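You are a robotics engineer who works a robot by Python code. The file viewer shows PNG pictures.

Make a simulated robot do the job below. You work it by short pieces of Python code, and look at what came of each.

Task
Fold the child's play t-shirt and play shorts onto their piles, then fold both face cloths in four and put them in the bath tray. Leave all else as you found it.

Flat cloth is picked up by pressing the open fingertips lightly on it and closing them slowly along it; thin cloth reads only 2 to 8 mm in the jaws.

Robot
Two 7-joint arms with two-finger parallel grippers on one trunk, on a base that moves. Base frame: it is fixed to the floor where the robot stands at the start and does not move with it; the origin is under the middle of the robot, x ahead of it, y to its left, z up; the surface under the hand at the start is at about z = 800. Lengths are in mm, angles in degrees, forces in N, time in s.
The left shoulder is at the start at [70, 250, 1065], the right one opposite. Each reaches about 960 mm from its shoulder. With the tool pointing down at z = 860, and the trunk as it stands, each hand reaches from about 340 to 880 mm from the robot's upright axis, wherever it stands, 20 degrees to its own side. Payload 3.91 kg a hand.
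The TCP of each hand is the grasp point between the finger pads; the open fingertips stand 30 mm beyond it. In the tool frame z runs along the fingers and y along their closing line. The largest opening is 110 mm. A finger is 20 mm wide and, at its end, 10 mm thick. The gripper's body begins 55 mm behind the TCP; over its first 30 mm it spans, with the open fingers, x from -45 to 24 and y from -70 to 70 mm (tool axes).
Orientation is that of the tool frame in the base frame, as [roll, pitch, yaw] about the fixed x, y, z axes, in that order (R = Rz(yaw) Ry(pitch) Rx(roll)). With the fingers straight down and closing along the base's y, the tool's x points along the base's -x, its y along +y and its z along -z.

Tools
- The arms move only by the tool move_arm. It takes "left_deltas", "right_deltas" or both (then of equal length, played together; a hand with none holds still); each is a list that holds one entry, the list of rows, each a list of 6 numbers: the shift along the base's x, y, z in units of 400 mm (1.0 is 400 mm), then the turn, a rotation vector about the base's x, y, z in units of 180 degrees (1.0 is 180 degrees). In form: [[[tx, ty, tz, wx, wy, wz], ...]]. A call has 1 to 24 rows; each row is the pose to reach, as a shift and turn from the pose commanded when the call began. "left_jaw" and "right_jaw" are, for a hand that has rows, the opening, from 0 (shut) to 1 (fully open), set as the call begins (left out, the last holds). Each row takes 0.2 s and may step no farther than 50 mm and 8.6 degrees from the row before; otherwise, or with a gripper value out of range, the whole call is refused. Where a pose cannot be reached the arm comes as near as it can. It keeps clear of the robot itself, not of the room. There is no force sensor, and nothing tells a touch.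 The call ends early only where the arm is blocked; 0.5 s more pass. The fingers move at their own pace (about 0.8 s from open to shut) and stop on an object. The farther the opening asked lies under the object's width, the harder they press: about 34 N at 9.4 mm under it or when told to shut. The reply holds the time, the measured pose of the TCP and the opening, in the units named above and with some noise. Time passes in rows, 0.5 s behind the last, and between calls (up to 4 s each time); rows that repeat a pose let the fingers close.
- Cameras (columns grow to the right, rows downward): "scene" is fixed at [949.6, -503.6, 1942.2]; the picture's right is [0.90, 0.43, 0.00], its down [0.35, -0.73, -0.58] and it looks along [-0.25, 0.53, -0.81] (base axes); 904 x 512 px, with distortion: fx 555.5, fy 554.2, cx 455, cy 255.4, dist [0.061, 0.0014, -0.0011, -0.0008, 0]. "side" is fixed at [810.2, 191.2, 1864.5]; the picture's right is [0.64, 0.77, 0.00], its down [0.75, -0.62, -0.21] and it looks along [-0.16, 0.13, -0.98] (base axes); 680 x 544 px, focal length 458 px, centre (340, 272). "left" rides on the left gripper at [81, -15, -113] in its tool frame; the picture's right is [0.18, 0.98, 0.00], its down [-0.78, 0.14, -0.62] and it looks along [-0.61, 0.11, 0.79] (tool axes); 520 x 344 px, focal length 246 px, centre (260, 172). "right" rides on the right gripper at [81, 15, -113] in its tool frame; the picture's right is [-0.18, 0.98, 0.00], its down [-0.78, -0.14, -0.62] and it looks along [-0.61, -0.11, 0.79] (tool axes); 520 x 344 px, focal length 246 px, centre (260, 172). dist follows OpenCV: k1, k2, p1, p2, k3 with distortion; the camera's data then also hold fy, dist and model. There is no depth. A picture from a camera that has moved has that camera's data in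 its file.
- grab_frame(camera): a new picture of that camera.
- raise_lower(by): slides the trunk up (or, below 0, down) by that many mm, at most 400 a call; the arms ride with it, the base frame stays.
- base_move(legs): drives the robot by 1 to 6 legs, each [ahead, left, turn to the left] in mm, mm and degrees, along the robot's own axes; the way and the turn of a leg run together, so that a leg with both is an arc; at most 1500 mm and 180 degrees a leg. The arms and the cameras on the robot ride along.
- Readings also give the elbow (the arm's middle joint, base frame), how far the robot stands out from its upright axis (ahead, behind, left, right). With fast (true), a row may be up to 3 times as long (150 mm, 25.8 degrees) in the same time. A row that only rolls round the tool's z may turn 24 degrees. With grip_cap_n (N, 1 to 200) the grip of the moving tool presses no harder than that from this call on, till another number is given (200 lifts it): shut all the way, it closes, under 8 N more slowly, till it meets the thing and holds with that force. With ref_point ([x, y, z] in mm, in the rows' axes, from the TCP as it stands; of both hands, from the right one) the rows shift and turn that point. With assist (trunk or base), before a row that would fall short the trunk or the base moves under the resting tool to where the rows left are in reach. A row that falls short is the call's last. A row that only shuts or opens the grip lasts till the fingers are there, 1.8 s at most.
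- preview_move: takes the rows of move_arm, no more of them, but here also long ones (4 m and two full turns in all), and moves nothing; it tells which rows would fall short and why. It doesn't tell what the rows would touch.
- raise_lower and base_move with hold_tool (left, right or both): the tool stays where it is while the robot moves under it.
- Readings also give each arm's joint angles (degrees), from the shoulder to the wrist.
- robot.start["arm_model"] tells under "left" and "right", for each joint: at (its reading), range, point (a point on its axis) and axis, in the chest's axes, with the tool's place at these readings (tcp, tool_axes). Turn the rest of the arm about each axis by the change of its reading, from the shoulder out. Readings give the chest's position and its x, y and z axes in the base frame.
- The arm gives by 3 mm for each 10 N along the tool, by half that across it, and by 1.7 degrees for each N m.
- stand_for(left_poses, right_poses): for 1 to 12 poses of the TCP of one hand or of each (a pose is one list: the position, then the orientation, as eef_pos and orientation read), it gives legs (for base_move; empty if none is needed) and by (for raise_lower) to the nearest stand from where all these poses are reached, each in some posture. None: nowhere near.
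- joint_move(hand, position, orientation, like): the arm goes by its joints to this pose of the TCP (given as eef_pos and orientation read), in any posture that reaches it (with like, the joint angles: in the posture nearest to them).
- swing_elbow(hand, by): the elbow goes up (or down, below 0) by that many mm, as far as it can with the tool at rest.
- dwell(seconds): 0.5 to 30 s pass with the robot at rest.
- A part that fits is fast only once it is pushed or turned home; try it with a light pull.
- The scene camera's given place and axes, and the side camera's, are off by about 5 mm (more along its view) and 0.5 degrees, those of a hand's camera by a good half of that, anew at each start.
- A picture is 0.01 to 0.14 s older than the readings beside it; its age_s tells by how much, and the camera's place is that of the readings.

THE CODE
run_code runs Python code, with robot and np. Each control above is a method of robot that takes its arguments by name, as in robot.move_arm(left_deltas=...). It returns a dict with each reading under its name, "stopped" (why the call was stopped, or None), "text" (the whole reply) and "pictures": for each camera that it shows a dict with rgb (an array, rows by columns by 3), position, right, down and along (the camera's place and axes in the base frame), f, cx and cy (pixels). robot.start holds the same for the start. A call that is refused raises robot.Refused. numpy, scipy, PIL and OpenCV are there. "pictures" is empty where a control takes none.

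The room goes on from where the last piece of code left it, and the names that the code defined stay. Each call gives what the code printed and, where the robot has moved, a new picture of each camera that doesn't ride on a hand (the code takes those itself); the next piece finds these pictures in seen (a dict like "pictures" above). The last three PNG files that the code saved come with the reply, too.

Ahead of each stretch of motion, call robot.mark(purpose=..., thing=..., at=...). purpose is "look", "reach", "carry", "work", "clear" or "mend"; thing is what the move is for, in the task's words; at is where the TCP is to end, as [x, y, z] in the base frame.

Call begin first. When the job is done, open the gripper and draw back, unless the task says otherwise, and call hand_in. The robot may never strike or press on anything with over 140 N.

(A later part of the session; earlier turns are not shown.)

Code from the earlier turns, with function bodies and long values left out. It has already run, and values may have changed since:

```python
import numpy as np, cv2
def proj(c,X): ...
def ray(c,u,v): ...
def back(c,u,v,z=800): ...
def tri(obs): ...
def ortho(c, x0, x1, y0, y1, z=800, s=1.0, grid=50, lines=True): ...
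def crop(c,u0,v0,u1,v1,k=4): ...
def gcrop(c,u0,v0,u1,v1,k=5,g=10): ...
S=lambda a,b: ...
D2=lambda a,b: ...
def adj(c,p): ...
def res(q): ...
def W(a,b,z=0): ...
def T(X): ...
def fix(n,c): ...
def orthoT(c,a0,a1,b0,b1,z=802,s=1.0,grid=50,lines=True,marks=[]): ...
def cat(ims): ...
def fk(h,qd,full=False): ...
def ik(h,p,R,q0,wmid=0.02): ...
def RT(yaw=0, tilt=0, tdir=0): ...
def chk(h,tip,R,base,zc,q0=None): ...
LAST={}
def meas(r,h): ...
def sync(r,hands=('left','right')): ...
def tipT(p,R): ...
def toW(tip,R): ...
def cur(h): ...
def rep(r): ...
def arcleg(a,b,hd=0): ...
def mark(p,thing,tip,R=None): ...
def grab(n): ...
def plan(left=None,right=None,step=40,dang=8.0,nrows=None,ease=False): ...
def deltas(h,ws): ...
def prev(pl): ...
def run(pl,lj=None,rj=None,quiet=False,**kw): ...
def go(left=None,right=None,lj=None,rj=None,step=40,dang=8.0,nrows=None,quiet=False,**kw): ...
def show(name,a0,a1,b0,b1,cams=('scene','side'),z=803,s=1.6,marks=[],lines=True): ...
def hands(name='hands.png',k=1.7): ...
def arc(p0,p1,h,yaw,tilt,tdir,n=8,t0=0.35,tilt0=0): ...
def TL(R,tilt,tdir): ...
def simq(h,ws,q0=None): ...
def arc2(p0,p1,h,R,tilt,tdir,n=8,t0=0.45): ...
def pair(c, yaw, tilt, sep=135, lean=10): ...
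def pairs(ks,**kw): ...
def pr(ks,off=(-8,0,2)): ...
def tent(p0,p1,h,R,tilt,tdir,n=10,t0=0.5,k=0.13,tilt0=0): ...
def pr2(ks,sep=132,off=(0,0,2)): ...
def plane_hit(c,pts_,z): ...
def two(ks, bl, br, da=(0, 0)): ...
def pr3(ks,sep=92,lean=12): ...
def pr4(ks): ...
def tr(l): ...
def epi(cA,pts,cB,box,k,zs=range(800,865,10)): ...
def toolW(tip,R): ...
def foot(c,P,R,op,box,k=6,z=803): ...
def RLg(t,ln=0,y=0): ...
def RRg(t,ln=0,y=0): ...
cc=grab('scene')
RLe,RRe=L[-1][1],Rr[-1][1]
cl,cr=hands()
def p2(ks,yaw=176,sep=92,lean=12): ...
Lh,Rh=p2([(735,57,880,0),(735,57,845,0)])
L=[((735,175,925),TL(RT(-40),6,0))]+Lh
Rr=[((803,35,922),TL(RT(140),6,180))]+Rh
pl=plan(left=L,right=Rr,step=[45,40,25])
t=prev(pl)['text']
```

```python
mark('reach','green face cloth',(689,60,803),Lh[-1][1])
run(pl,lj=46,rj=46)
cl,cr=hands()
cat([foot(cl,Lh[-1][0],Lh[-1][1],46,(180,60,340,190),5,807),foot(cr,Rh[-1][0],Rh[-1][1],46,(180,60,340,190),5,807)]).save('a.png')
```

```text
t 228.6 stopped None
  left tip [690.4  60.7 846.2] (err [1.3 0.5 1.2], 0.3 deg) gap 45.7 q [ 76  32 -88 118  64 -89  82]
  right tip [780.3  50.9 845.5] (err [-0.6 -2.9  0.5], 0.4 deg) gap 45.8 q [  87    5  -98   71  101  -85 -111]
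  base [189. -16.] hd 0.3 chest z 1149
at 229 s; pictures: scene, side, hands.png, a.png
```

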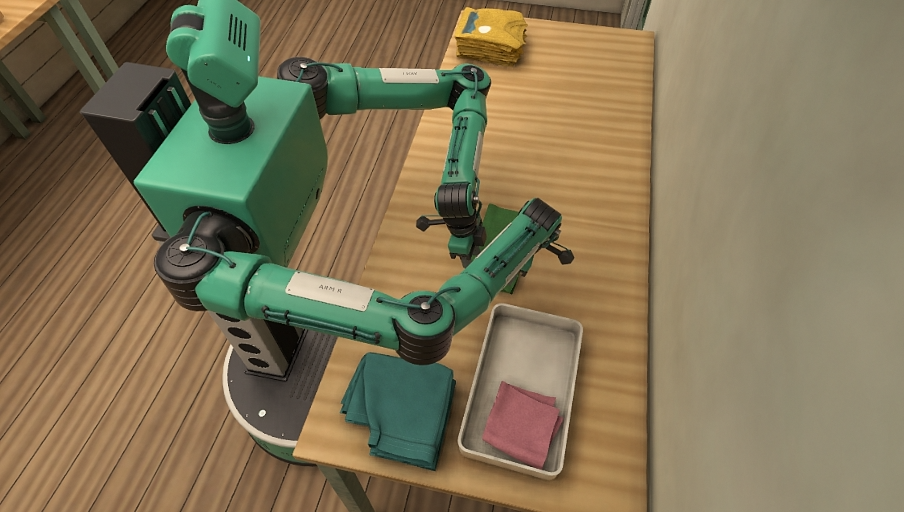

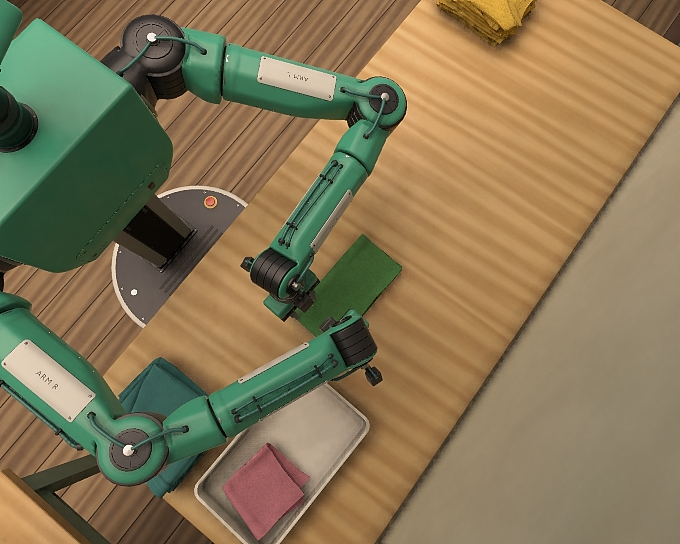

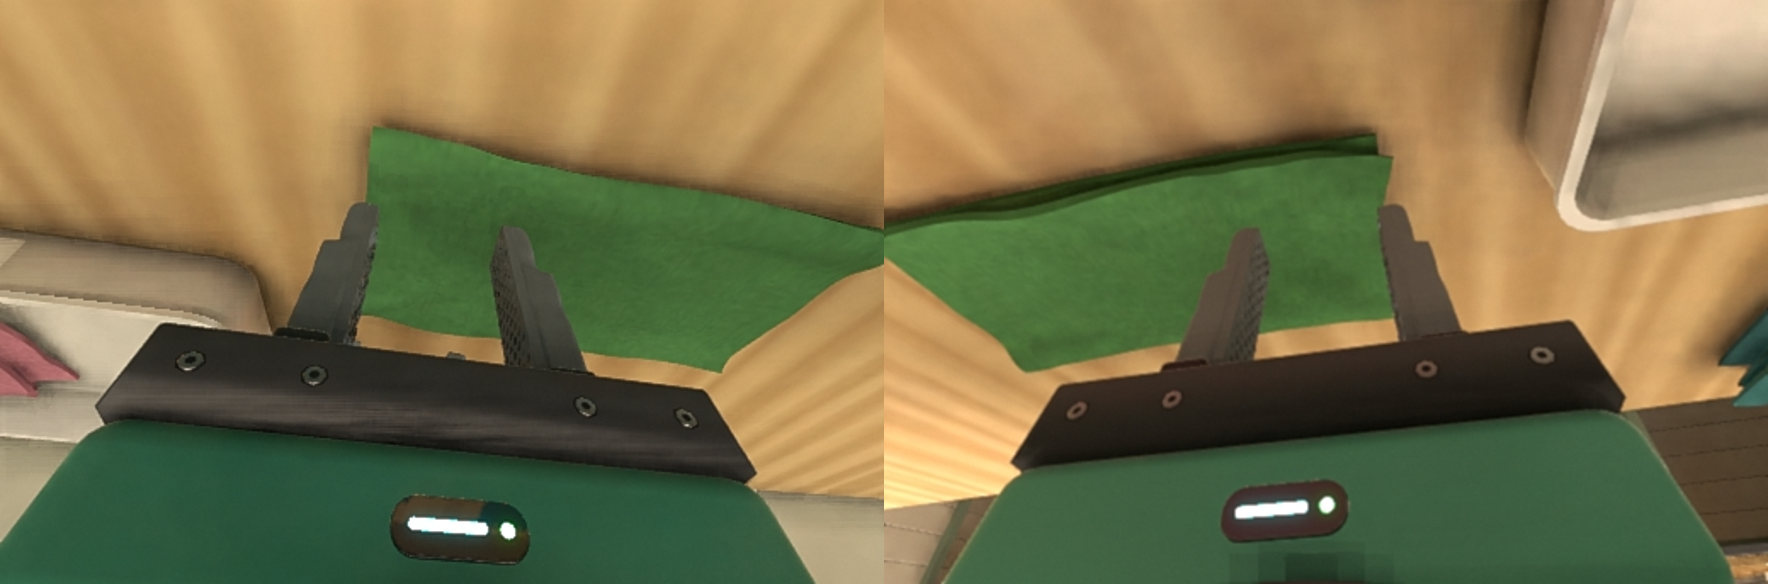

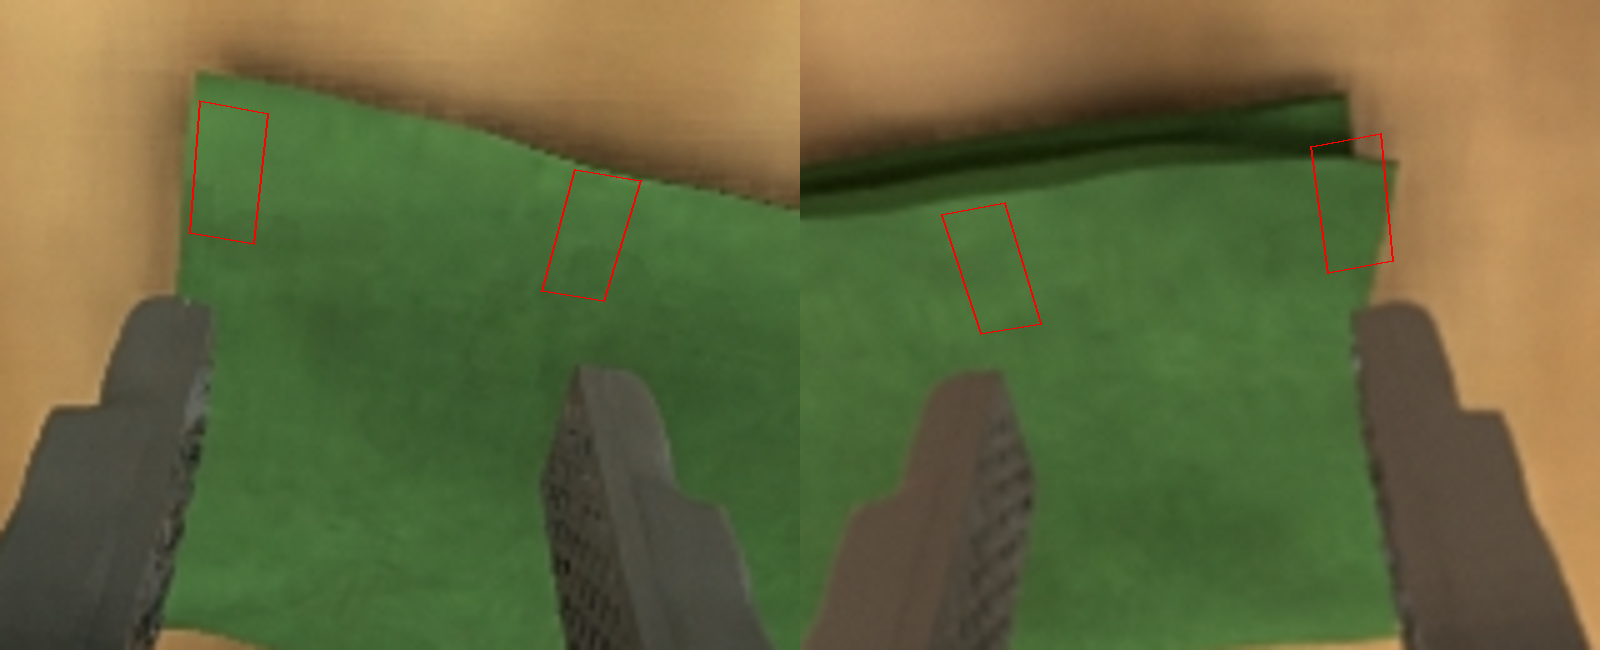

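```python
RLp,RRp=Lh[-1][1],Rh[-1][1]
PL=np.array([689.5,61.5,802.5]); PR=np.array([780.,60.5,802.5])
go(left=[(PL+[0,0,14],RLp),(PL,RLp)],right=[(PR+[0,0,14],RRp),(PR,RRp)],step=[15,8])
e=[LAST['left'] if 'left' in LAST else None]
cl,cr=hands('b.png')
```

```text
t 230.0 stopped None
  left tip [692.6  60.9 807.8] (err [ 3.1 -0.6  5.3], 0.2 deg) gap 45.6 q [ 72  32 -91 116  60 -86  81]
  right tip [778.7  59.8 807. ] (err [-1.3 -0.7  4.5], 0.4 deg) gap 45.7 q [  83    3  -99   68   98  -83 -112]
  base [189. -16.] hd 0.3 chest z 1151
at 230 s; pictures: scene, side, b.png
```

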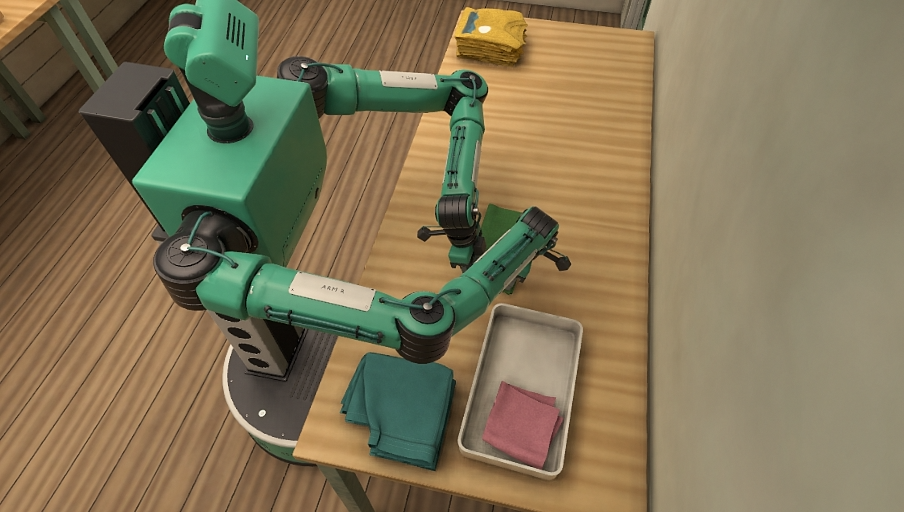

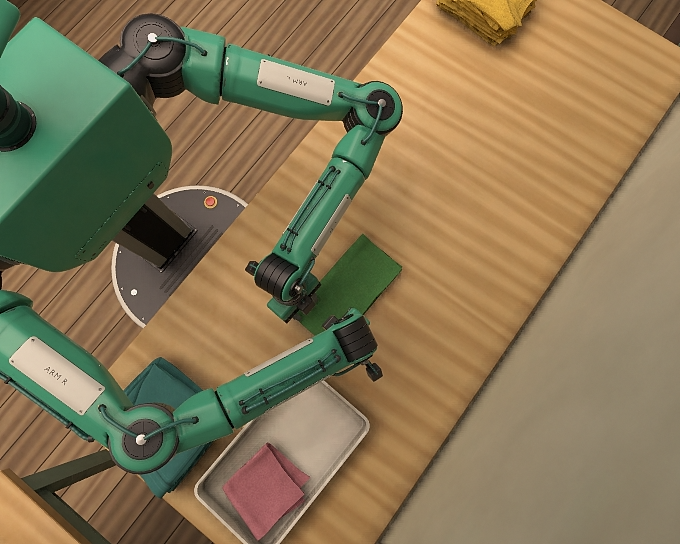

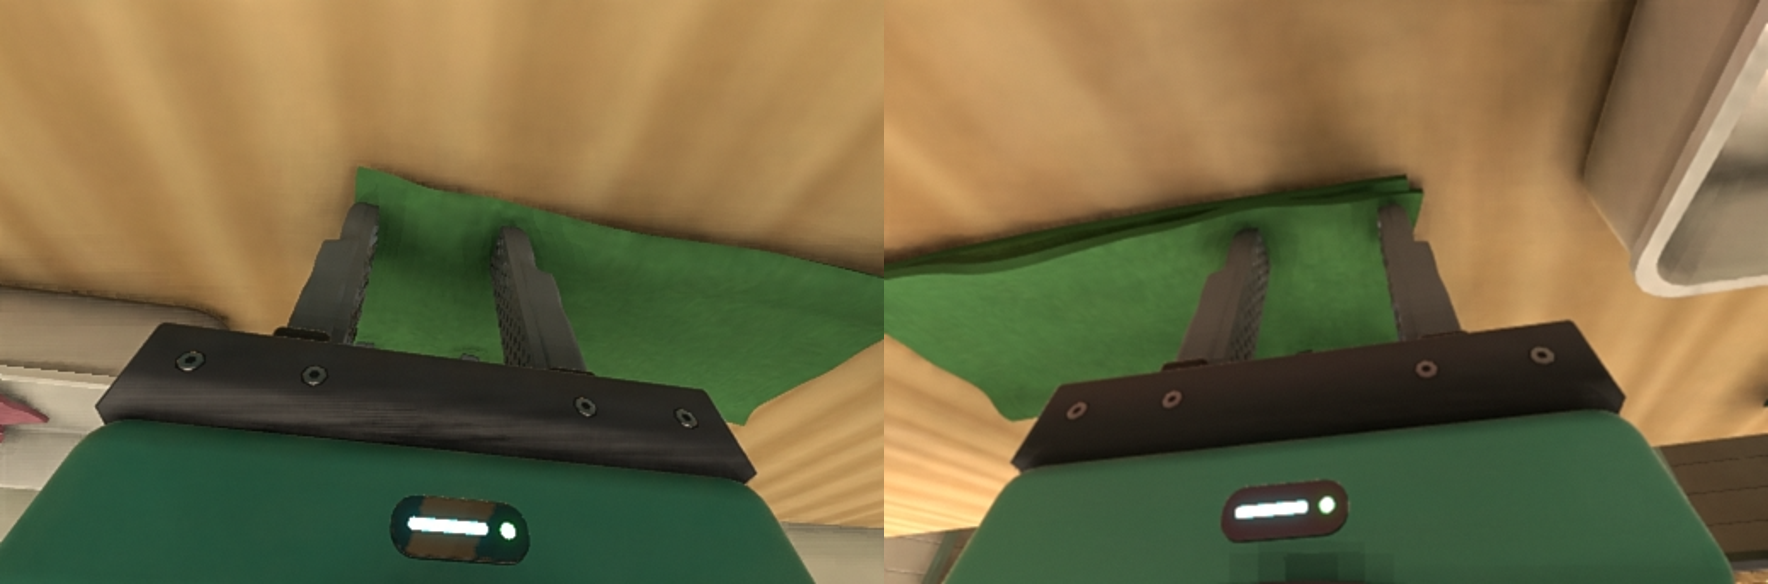

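```python
mark('work','green face cloth',PL+[1,15,0],RLp)
go(left=[(PL+[1,15,0],RLp)],right=[(PR+[1,15,0],RRp)],nrows=13,lj=0,rj=0,grip_cap_n=7.7)
cl,cr=hands()
cat([gcrop(cl,180,70,340,210,5),gcrop(cr,180,70,340,210,5)]).save('a.png')
```

```text
t 233.0 stopped None
  left tip [691.1  73.1 806.8] (err [ 0.6 -3.4  4.3], 0.6 deg) gap 13.9 q [ 72  34 -90 117  59 -85  80]
  right tip [781.2  73.7 808.2] (err [ 0.2 -1.8  5.7], 0.2 deg) gap 13.0 q [  83    1  -99   65   99  -83 -113]
  base [189. -16.] hd 0.3 chest z 1151
at 233 s; pictures: scene, side, hands.png, a.png
```

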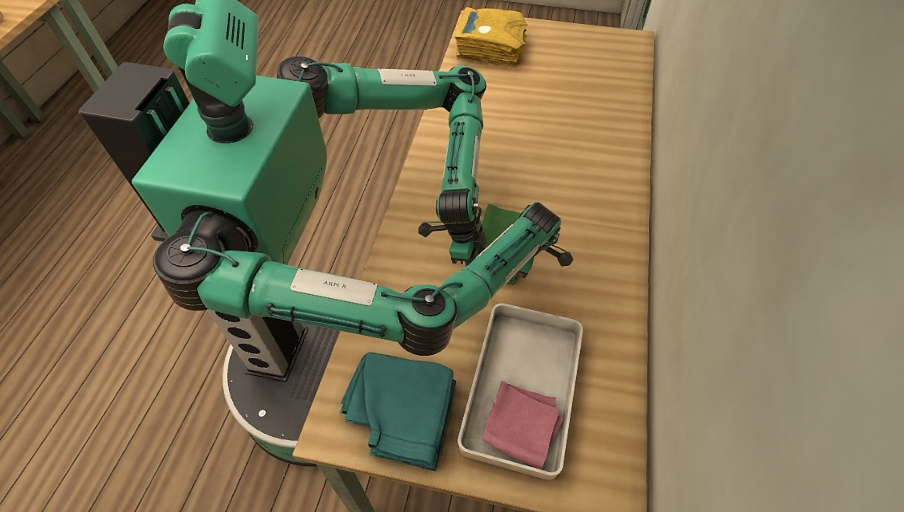

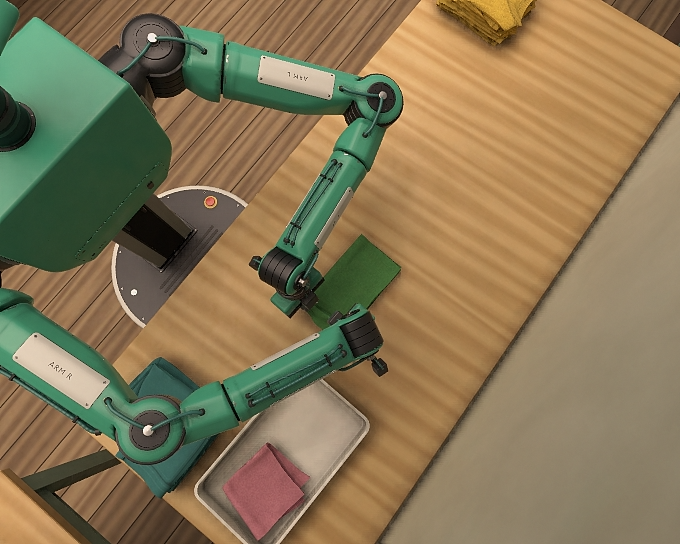

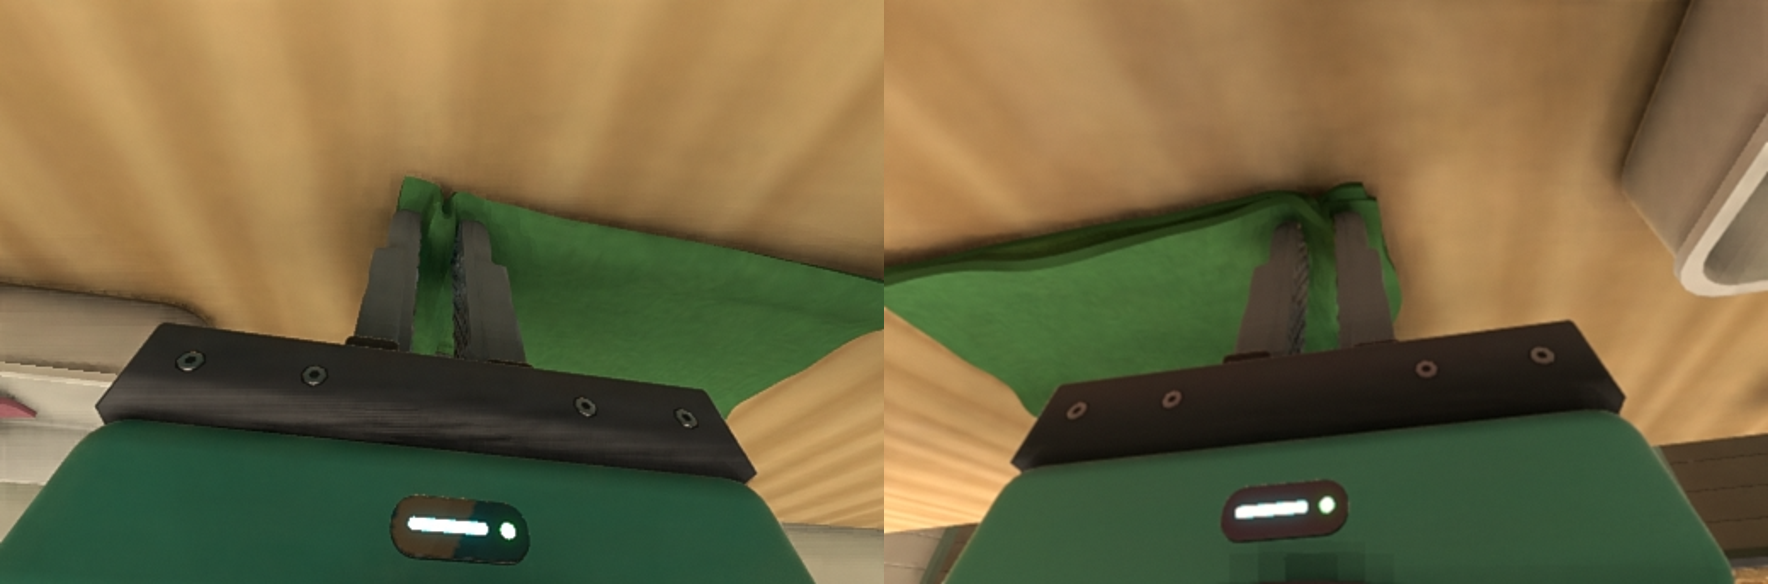

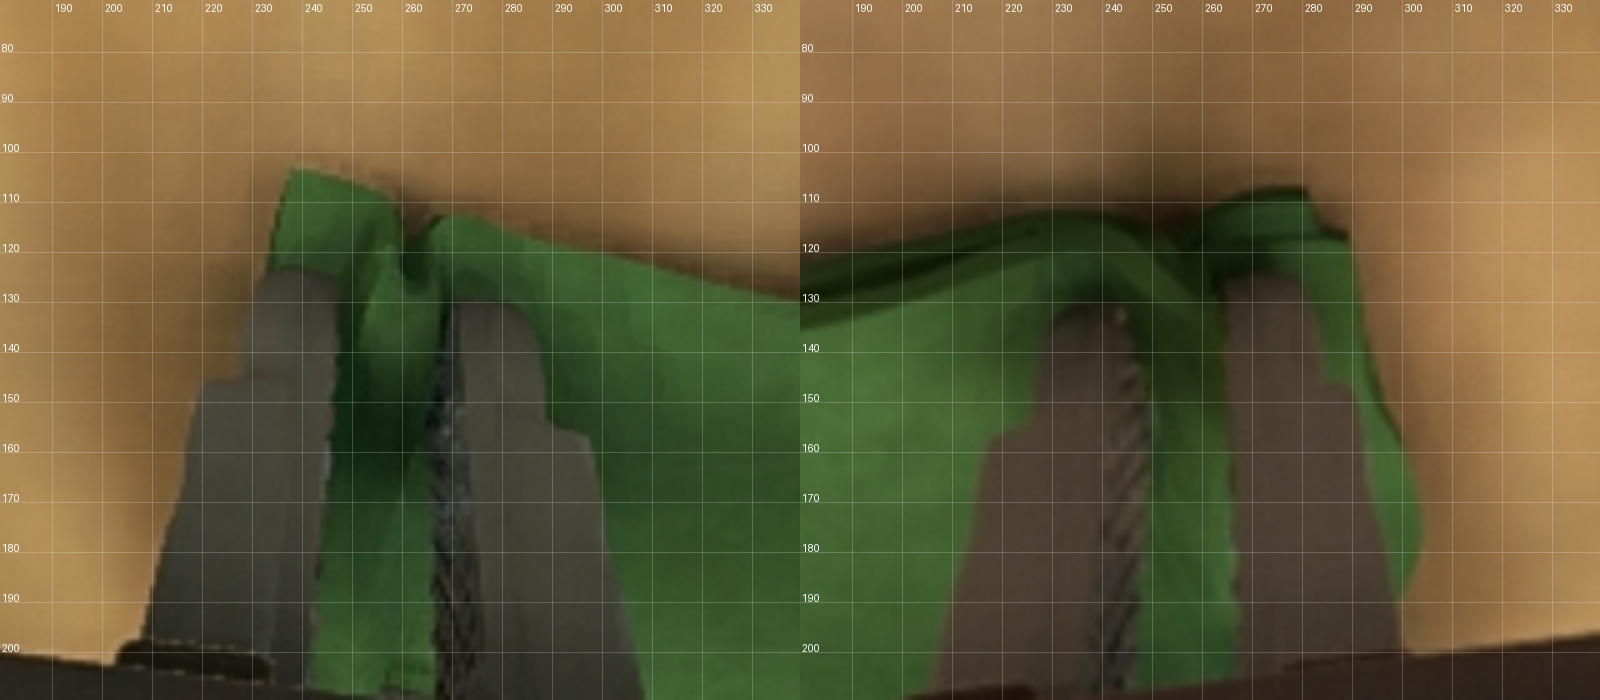

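```python
def p3(ks,yaw=178,sep=91,lean=12):
    ys=np.broadcast_to(yaw,(len(ks),))
    return pr3([((a,b,z),y,t) for (a,b,z,t),y in zip(ks,ys)],sep,lean)
L,Rr=p3([(736,78,835,0),(758,70,935,0),(805,25,1030,0),(858,-68,1066,0)],yaw=[177,177,178,178])
pl=plan(left=L,right=Rr,step=[16,34,38,30])
t=prev(pl)['text']; print(t[:400])
if 'every row is in reach' in t:
    mark('carry','green face cloth',L[-1][0],L[-1][1])
    run(pl,lj=0,rj=0,grip_cap_n=30)
    cl,cr=hands()
```

```text
12 rows: every row is in reach
every row is in reach
t 235.8 stopped None
  left tip [ 813.8  -70.2 1063.9] (err [ 1.3 -3.8 -2.1], 0.2 deg) gap 10.0 q [  96    8  -78   83   82 -100   71]
  right tip [ 904.9  -73.7 1064.7] (err [ 1.4 -4.1 -1.3], 0.2 deg) gap 7.6 q [ 101    7  -91   46  106 -107 -136]
  base [189. -16.] hd 0.4 chest z 1151
at 237 s; pictures: scene, side, hands.png
```

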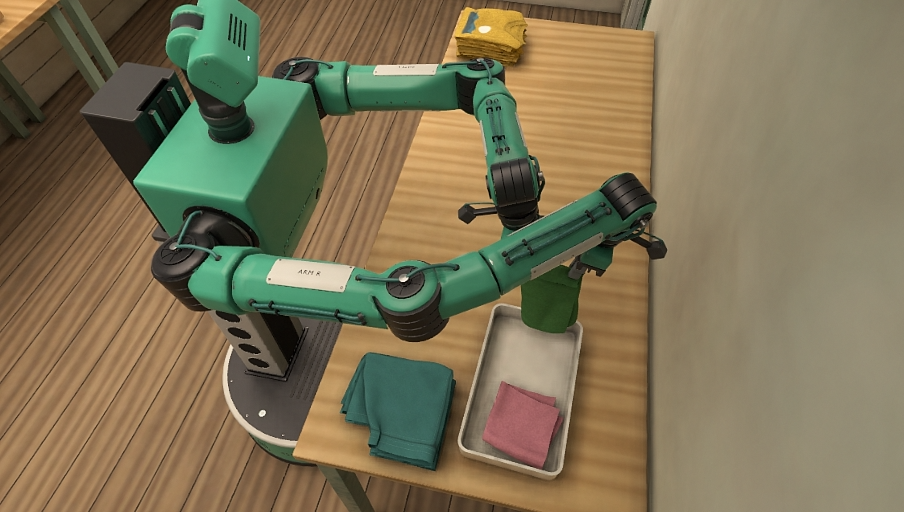

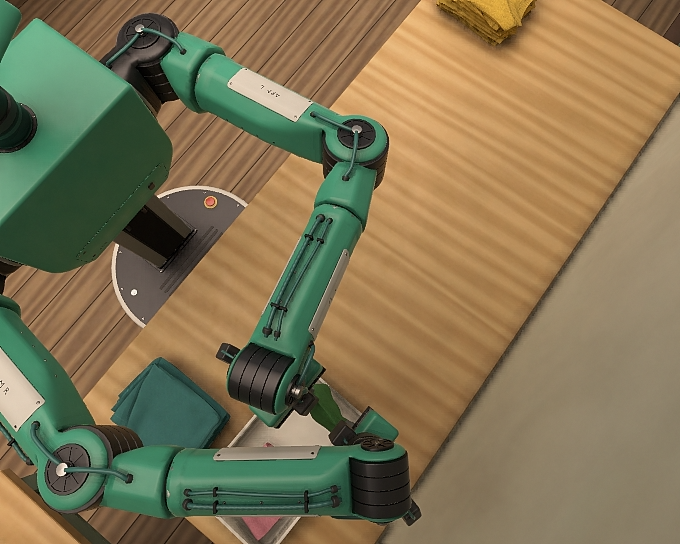

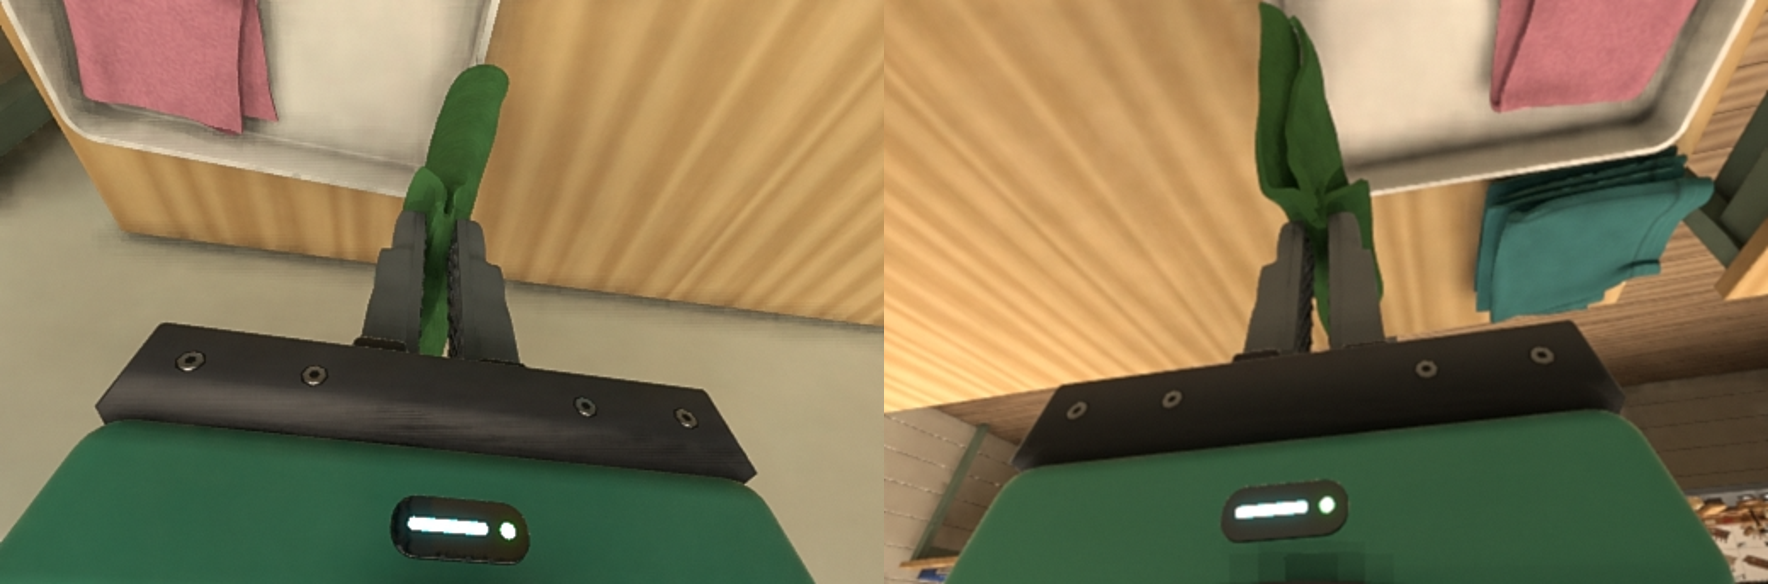

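```python
mark('carry','green face cloth',(812,-216,1066),L[-1][1])
leg=arcleg(186,-166); print(leg)
r=robot.base_move(legs=[leg]); sync(r); rep(r)
cl,cr=hands()
cs=grab('side');cc=grab('scene')
cat([gcrop(cl,200,10,330,150,5),gcrop(cr,190,0,320,150,5),gcrop(cc,490,270,600,400,6)]).save('a.png')
```

```text
[-3.062359072482671, -150.4750648827741, -0.40000000000000036]
t 238.9 stopped None
  left tip [ 810.  -223.3 1063.2] (err [0. 0. 0.], 0.0 deg) gap 10.0 q [ 96   8 -78  83  82 -99  71]
  right tip [ 900.5 -227.3 1065. ] (err [0. 0. 0.], 0.0 deg) gap 7.6 q [ 101    7  -91   46  106 -107 -136]
  base [ 184. -165.] hd -0.1 chest z 1150
at 241 s; pictures: scene, side, hands.png, a.png
```

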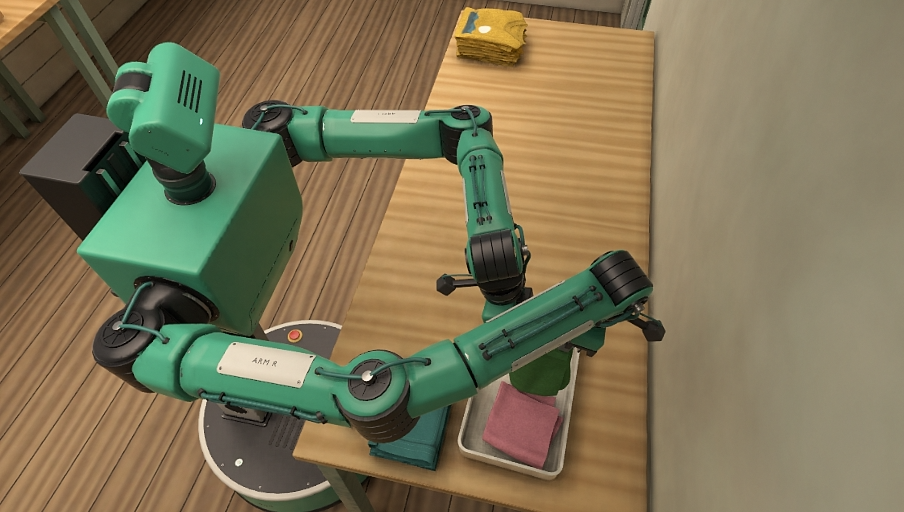

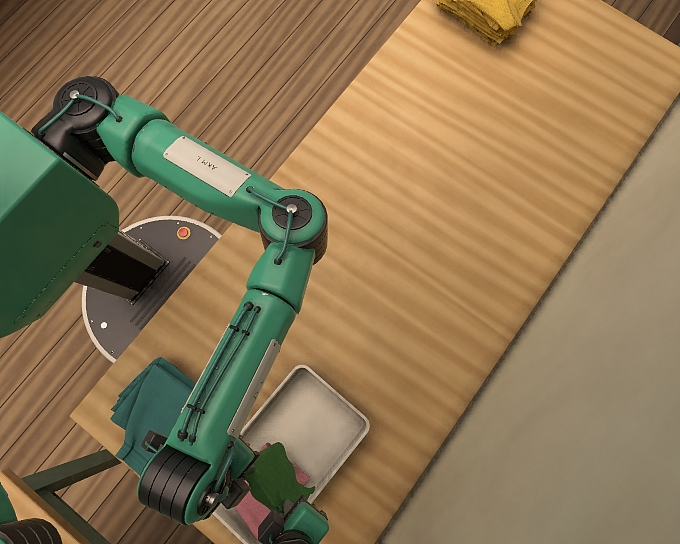

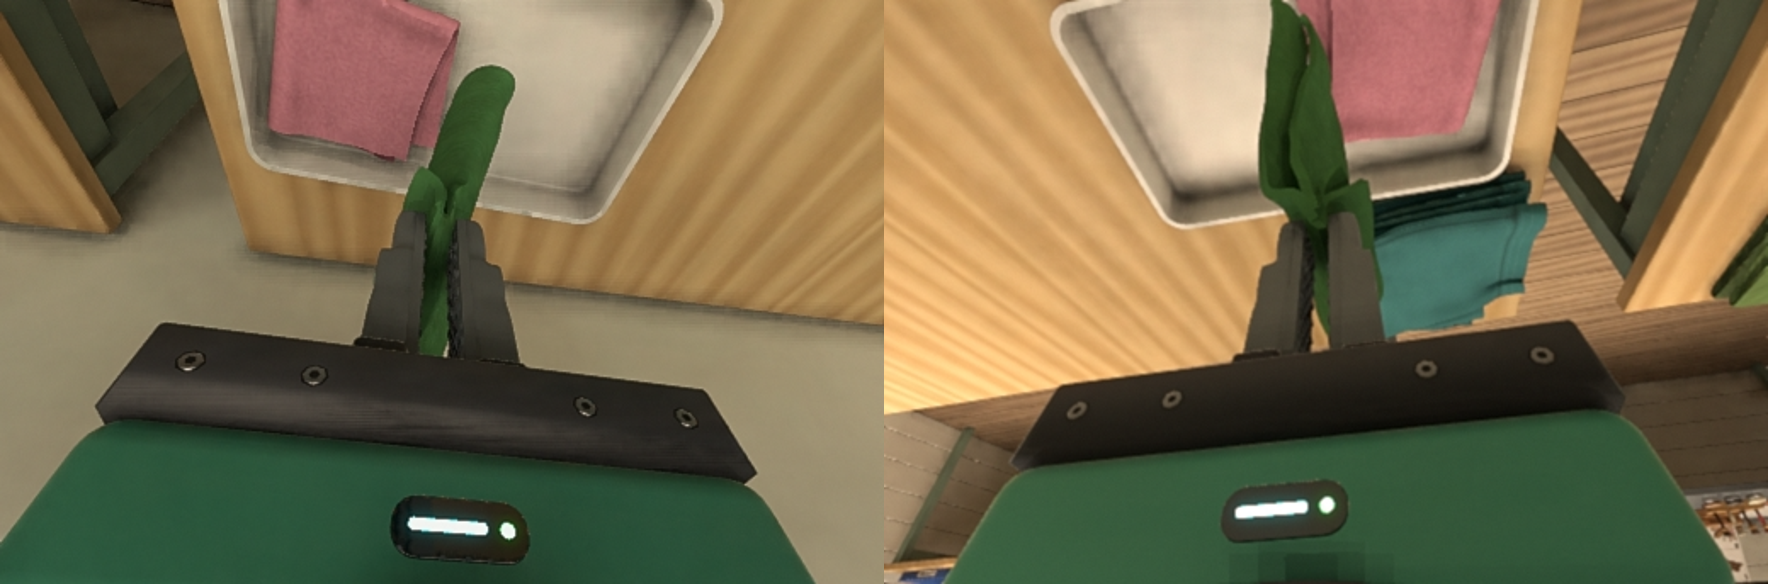

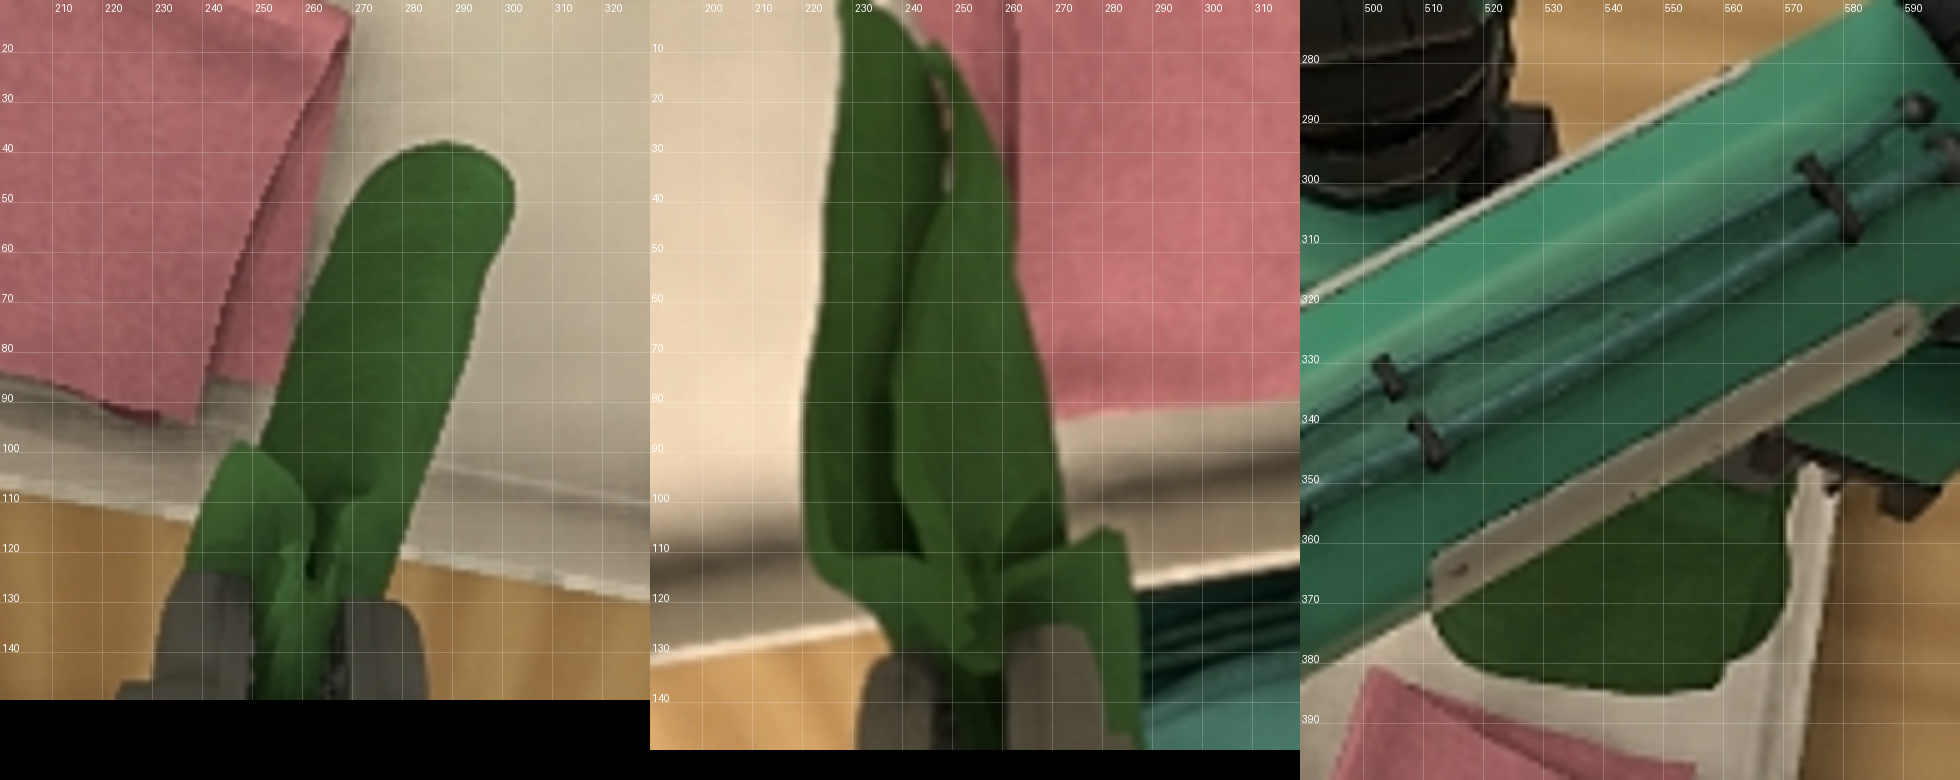

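```python
L,Rr=p3([(857,-234,1024,0),(857,-222,999,3),(858,-182,972,8),(859,-128,935,13),(860,-84,898,15),(861,-58,874,15)])
pl=plan(left=L,right=Rr,step=[22,20,26,28,26,18])
t=prev(pl)['text']; print(t[:400])
if 'every row is in reach' in t:
    mark('work','green face cloth',L[-1][0],L[-1][1])
    run(pl)
    cl,cr=hands()
    show('b.png',740,990,-330,0,z=808,s=2.4)
```

```text
12 rows: right hand would fall short: row 8, 9, 10, 11, 12 (row 8: joint 2 at its end (1 is at the shoulder); short by 10.0 mm and 1.0 degrees; no clear posture reaches the last pose from here; it does with the base 200.0 mm ahead and 0.0 to the left; with assist the robot looks for a place from which the rows are in reach)
right hand would fall short: row 8, 9, 10, 11, 12 (row 8: joint 2 at its end (1 is at the shoulder); short by 10.0 mm and 1.0 degrees; no clear posture reaches the last pose from here; it does with the base 200.0 mm ahead and 0.0 to the left; with assist the robot looks for a place from which the rows are in reach)
at 242 s; pictures: scene, side
```

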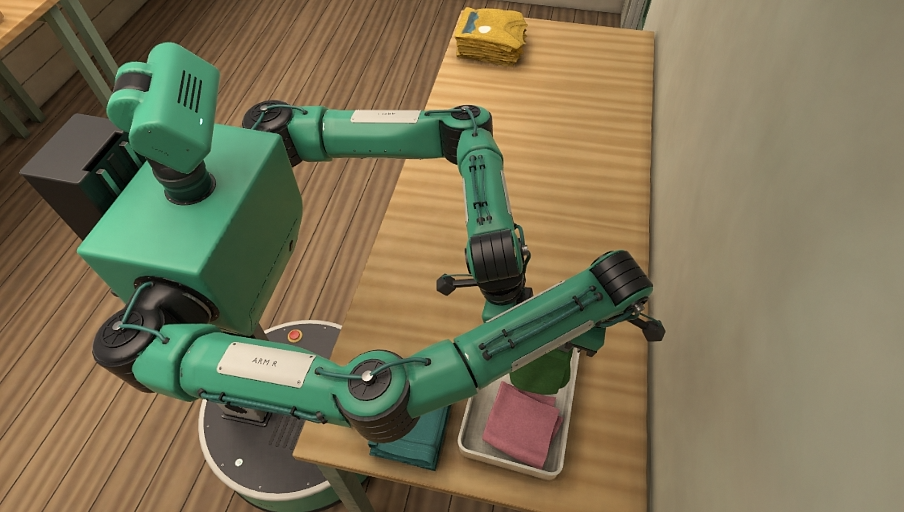

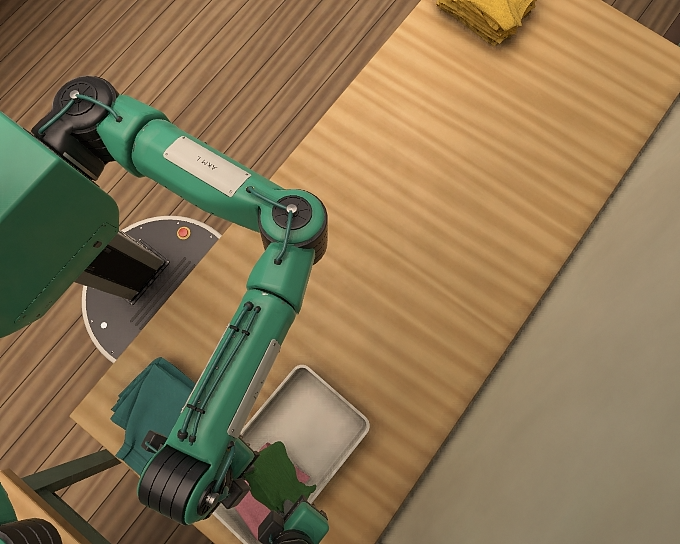

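```python
for a0,t1,bend in [(853,-6,-66),(853,-9,-66),(850,-12,-62)]:
    L,Rr=p3([(a0,-234,1024,0),(a0,-222,999,0),(a0+1,-182,972,0),(a0+2,-128,935,t1*0.4),(a0+3,-86,900,t1*0.85),(a0+4,bend,876,t1)])
    pl=plan(left=L,right=Rr,step=[22,20,26,28,26,18])
    t=prev(pl)['text']; print(a0,t1,bend,t[:200]); print(simq('right',pl['right']))
```

```text
12 rows: every row is in reach
853 -6 -66 every row is in reach
(array([  83.,  -18.,  -81.,   16.,   90.,  -94., -145.]), np.float64(0.3), 'elbow', array([ 628., -279., 1112.]), 'wrist', array([ 947.,  -92., 1090.]))
12 rows: every row is in reach
853 -9 -66 every row is in reach
(array([  83.,  -14.,  -82.,   22.,   93.,  -92., -143.]), np.float64(0.1), 'elbow', array([ 636., -303., 1108.]), 'wrist', array([ 947., -103., 1089.]))
12 rows: every row is in reach
850 -12 -62 every row is in reach
(array([  82.,  -11.,  -82.,   27.,   95.,  -90., -141.]), np.float64(0.1), 'elbow', array([ 641., -323., 1104.]), 'wrist', array([ 943., -110., 1087.]))
at 242 s; pictures: scene, side
```

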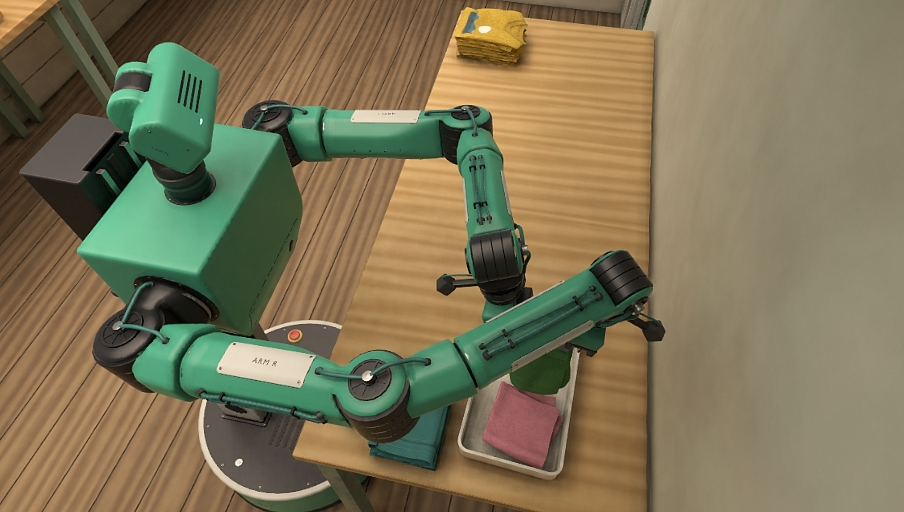

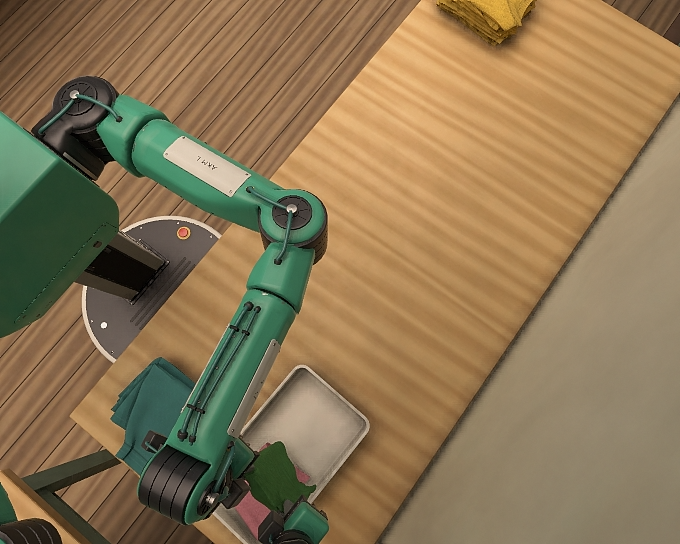

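```python
a0=852
L,Rr=p3([(a0,-234,1024,0),(a0,-222,999,0),(a0+1,-182,972,0),(a0+2,-128,935,-2),(a0+3,-88,900,-6),(a0+4,-70,876,-8)])
pl=plan(left=L,right=Rr,step=[22,20,26,28,26,18])
t=prev(pl)['text']; print(t[:200])
if 'every row is in reach' in t:
    mark('work','green face cloth',L[-1][0],L[-1][1])
    run(pl)
    cl,cr=hands()
    show('b.png',740,990,-330,0,z=808,s=2.4)
```

```text
12 rows: every row is in reach
every row is in reach
t 244.8 stopped None
  left tip [811.2 -68.6 878.7] (err [ 0.7 -0.2  2.7], 0.4 deg) gap 9.9 q [ 83  27 -89  98  69 -91  68]
  right tip [901.5 -73.4 875.2] (err [ 0.1 -1.8 -0.8], 0.1 deg) gap 7.7 q [  85  -11  -90   28  101  -90 -140]
  base [ 184. -165.] hd -0.1 chest z 1151
at 245 s; pictures: scene, side, hands.png, b.png
```

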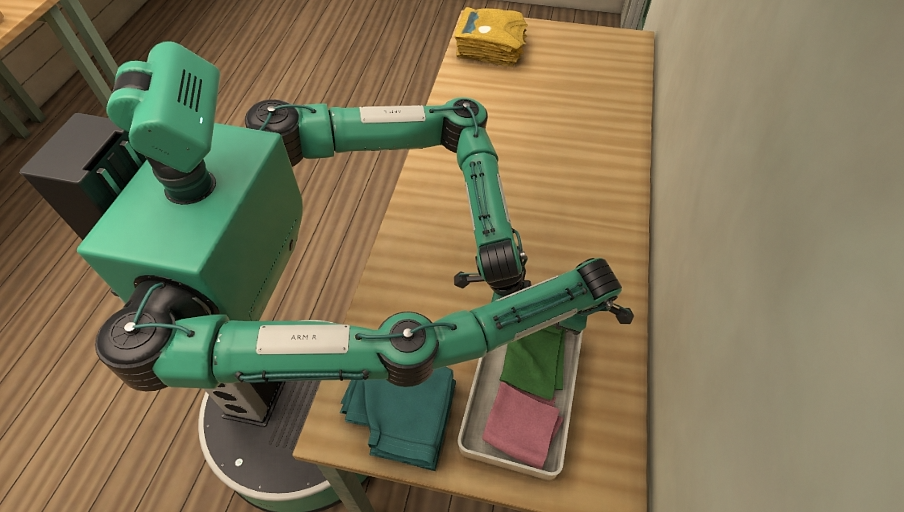

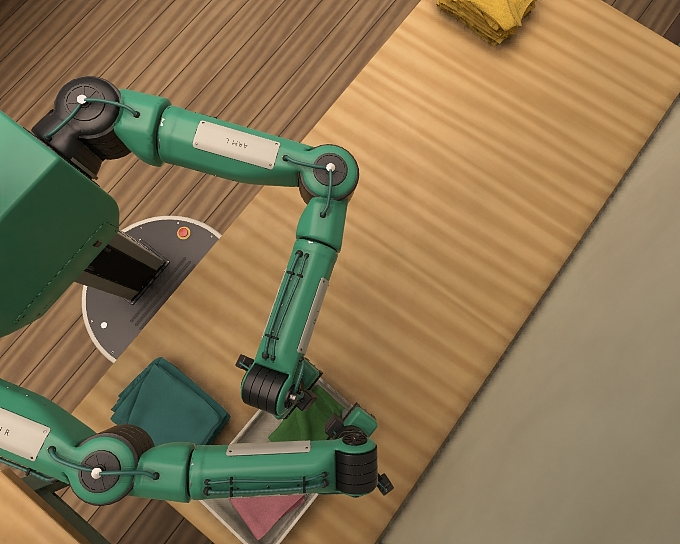

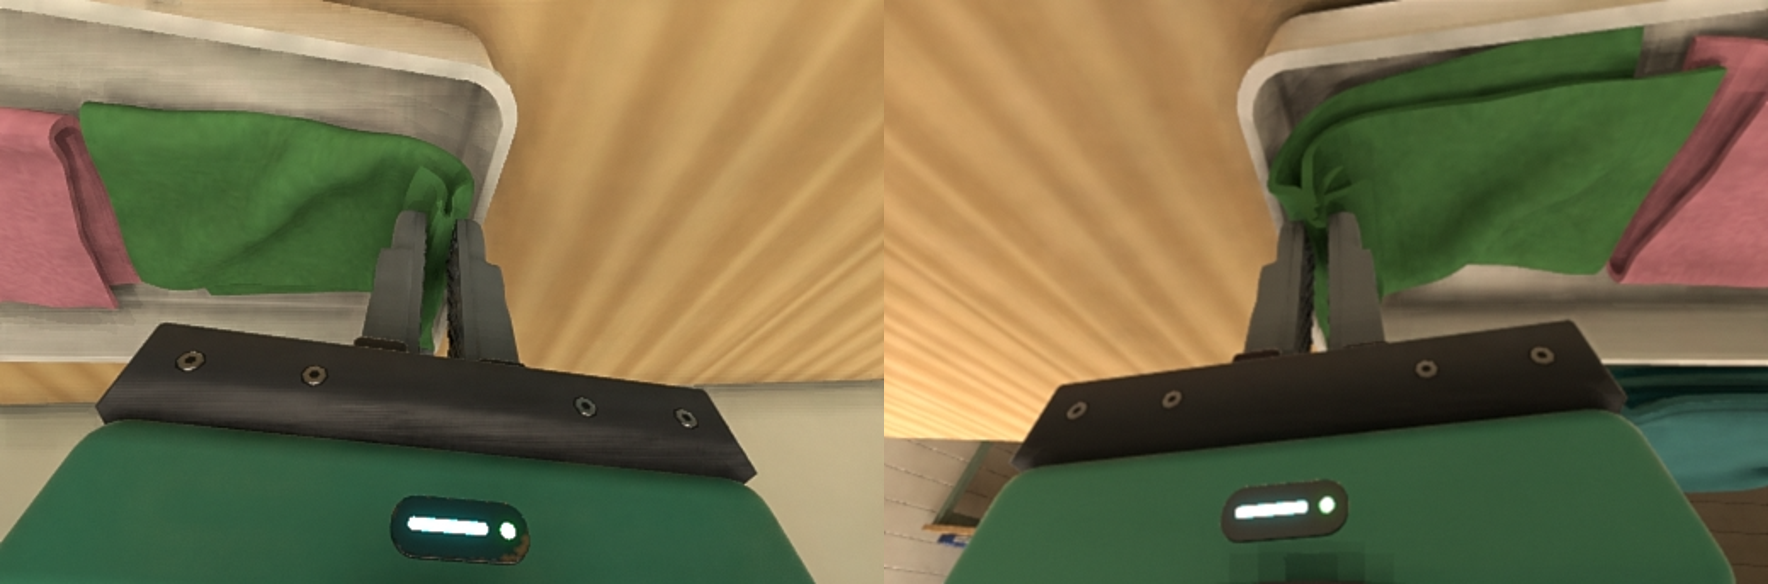

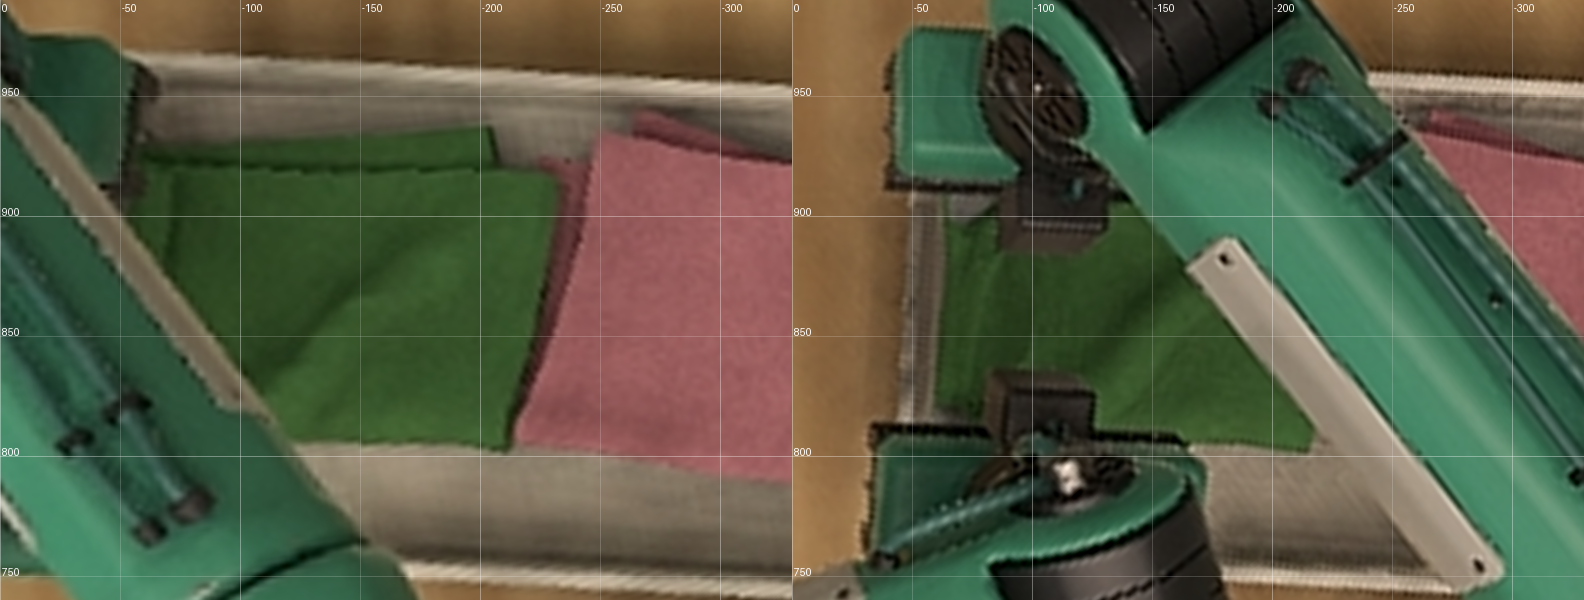

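```python
L,Rr=p3([(858,-62,893,-11)])
pl=plan(left=L,right=Rr,nrows=3)
t=prev(pl)['text']; print(t[:200])
if 'every row is in reach' in t:
    run(pl)
    cl,cr=hands()
    show('b.png',740,990,-330,0,z=808,s=2.4)
```

```text
3 rows: every row is in reach
every row is in reach
t 245.9 stopped None
  left tip [813.6 -60.7 894.3] (err [ 1.1 -0.3  1.3], 0.1 deg) gap 9.8 q [ 85  26 -90  97  70 -94  67]
  right tip [904.2 -63.5 892.7] (err [ 0.7  0.1 -0.3], 0.1 deg) gap 7.7 q [  86  -12  -88   26  102  -90 -142]
  base [ 184. -165.] hd -0.1 chest z 1152
at 246 s; pictures: scene, side, hands.png, b.png
```

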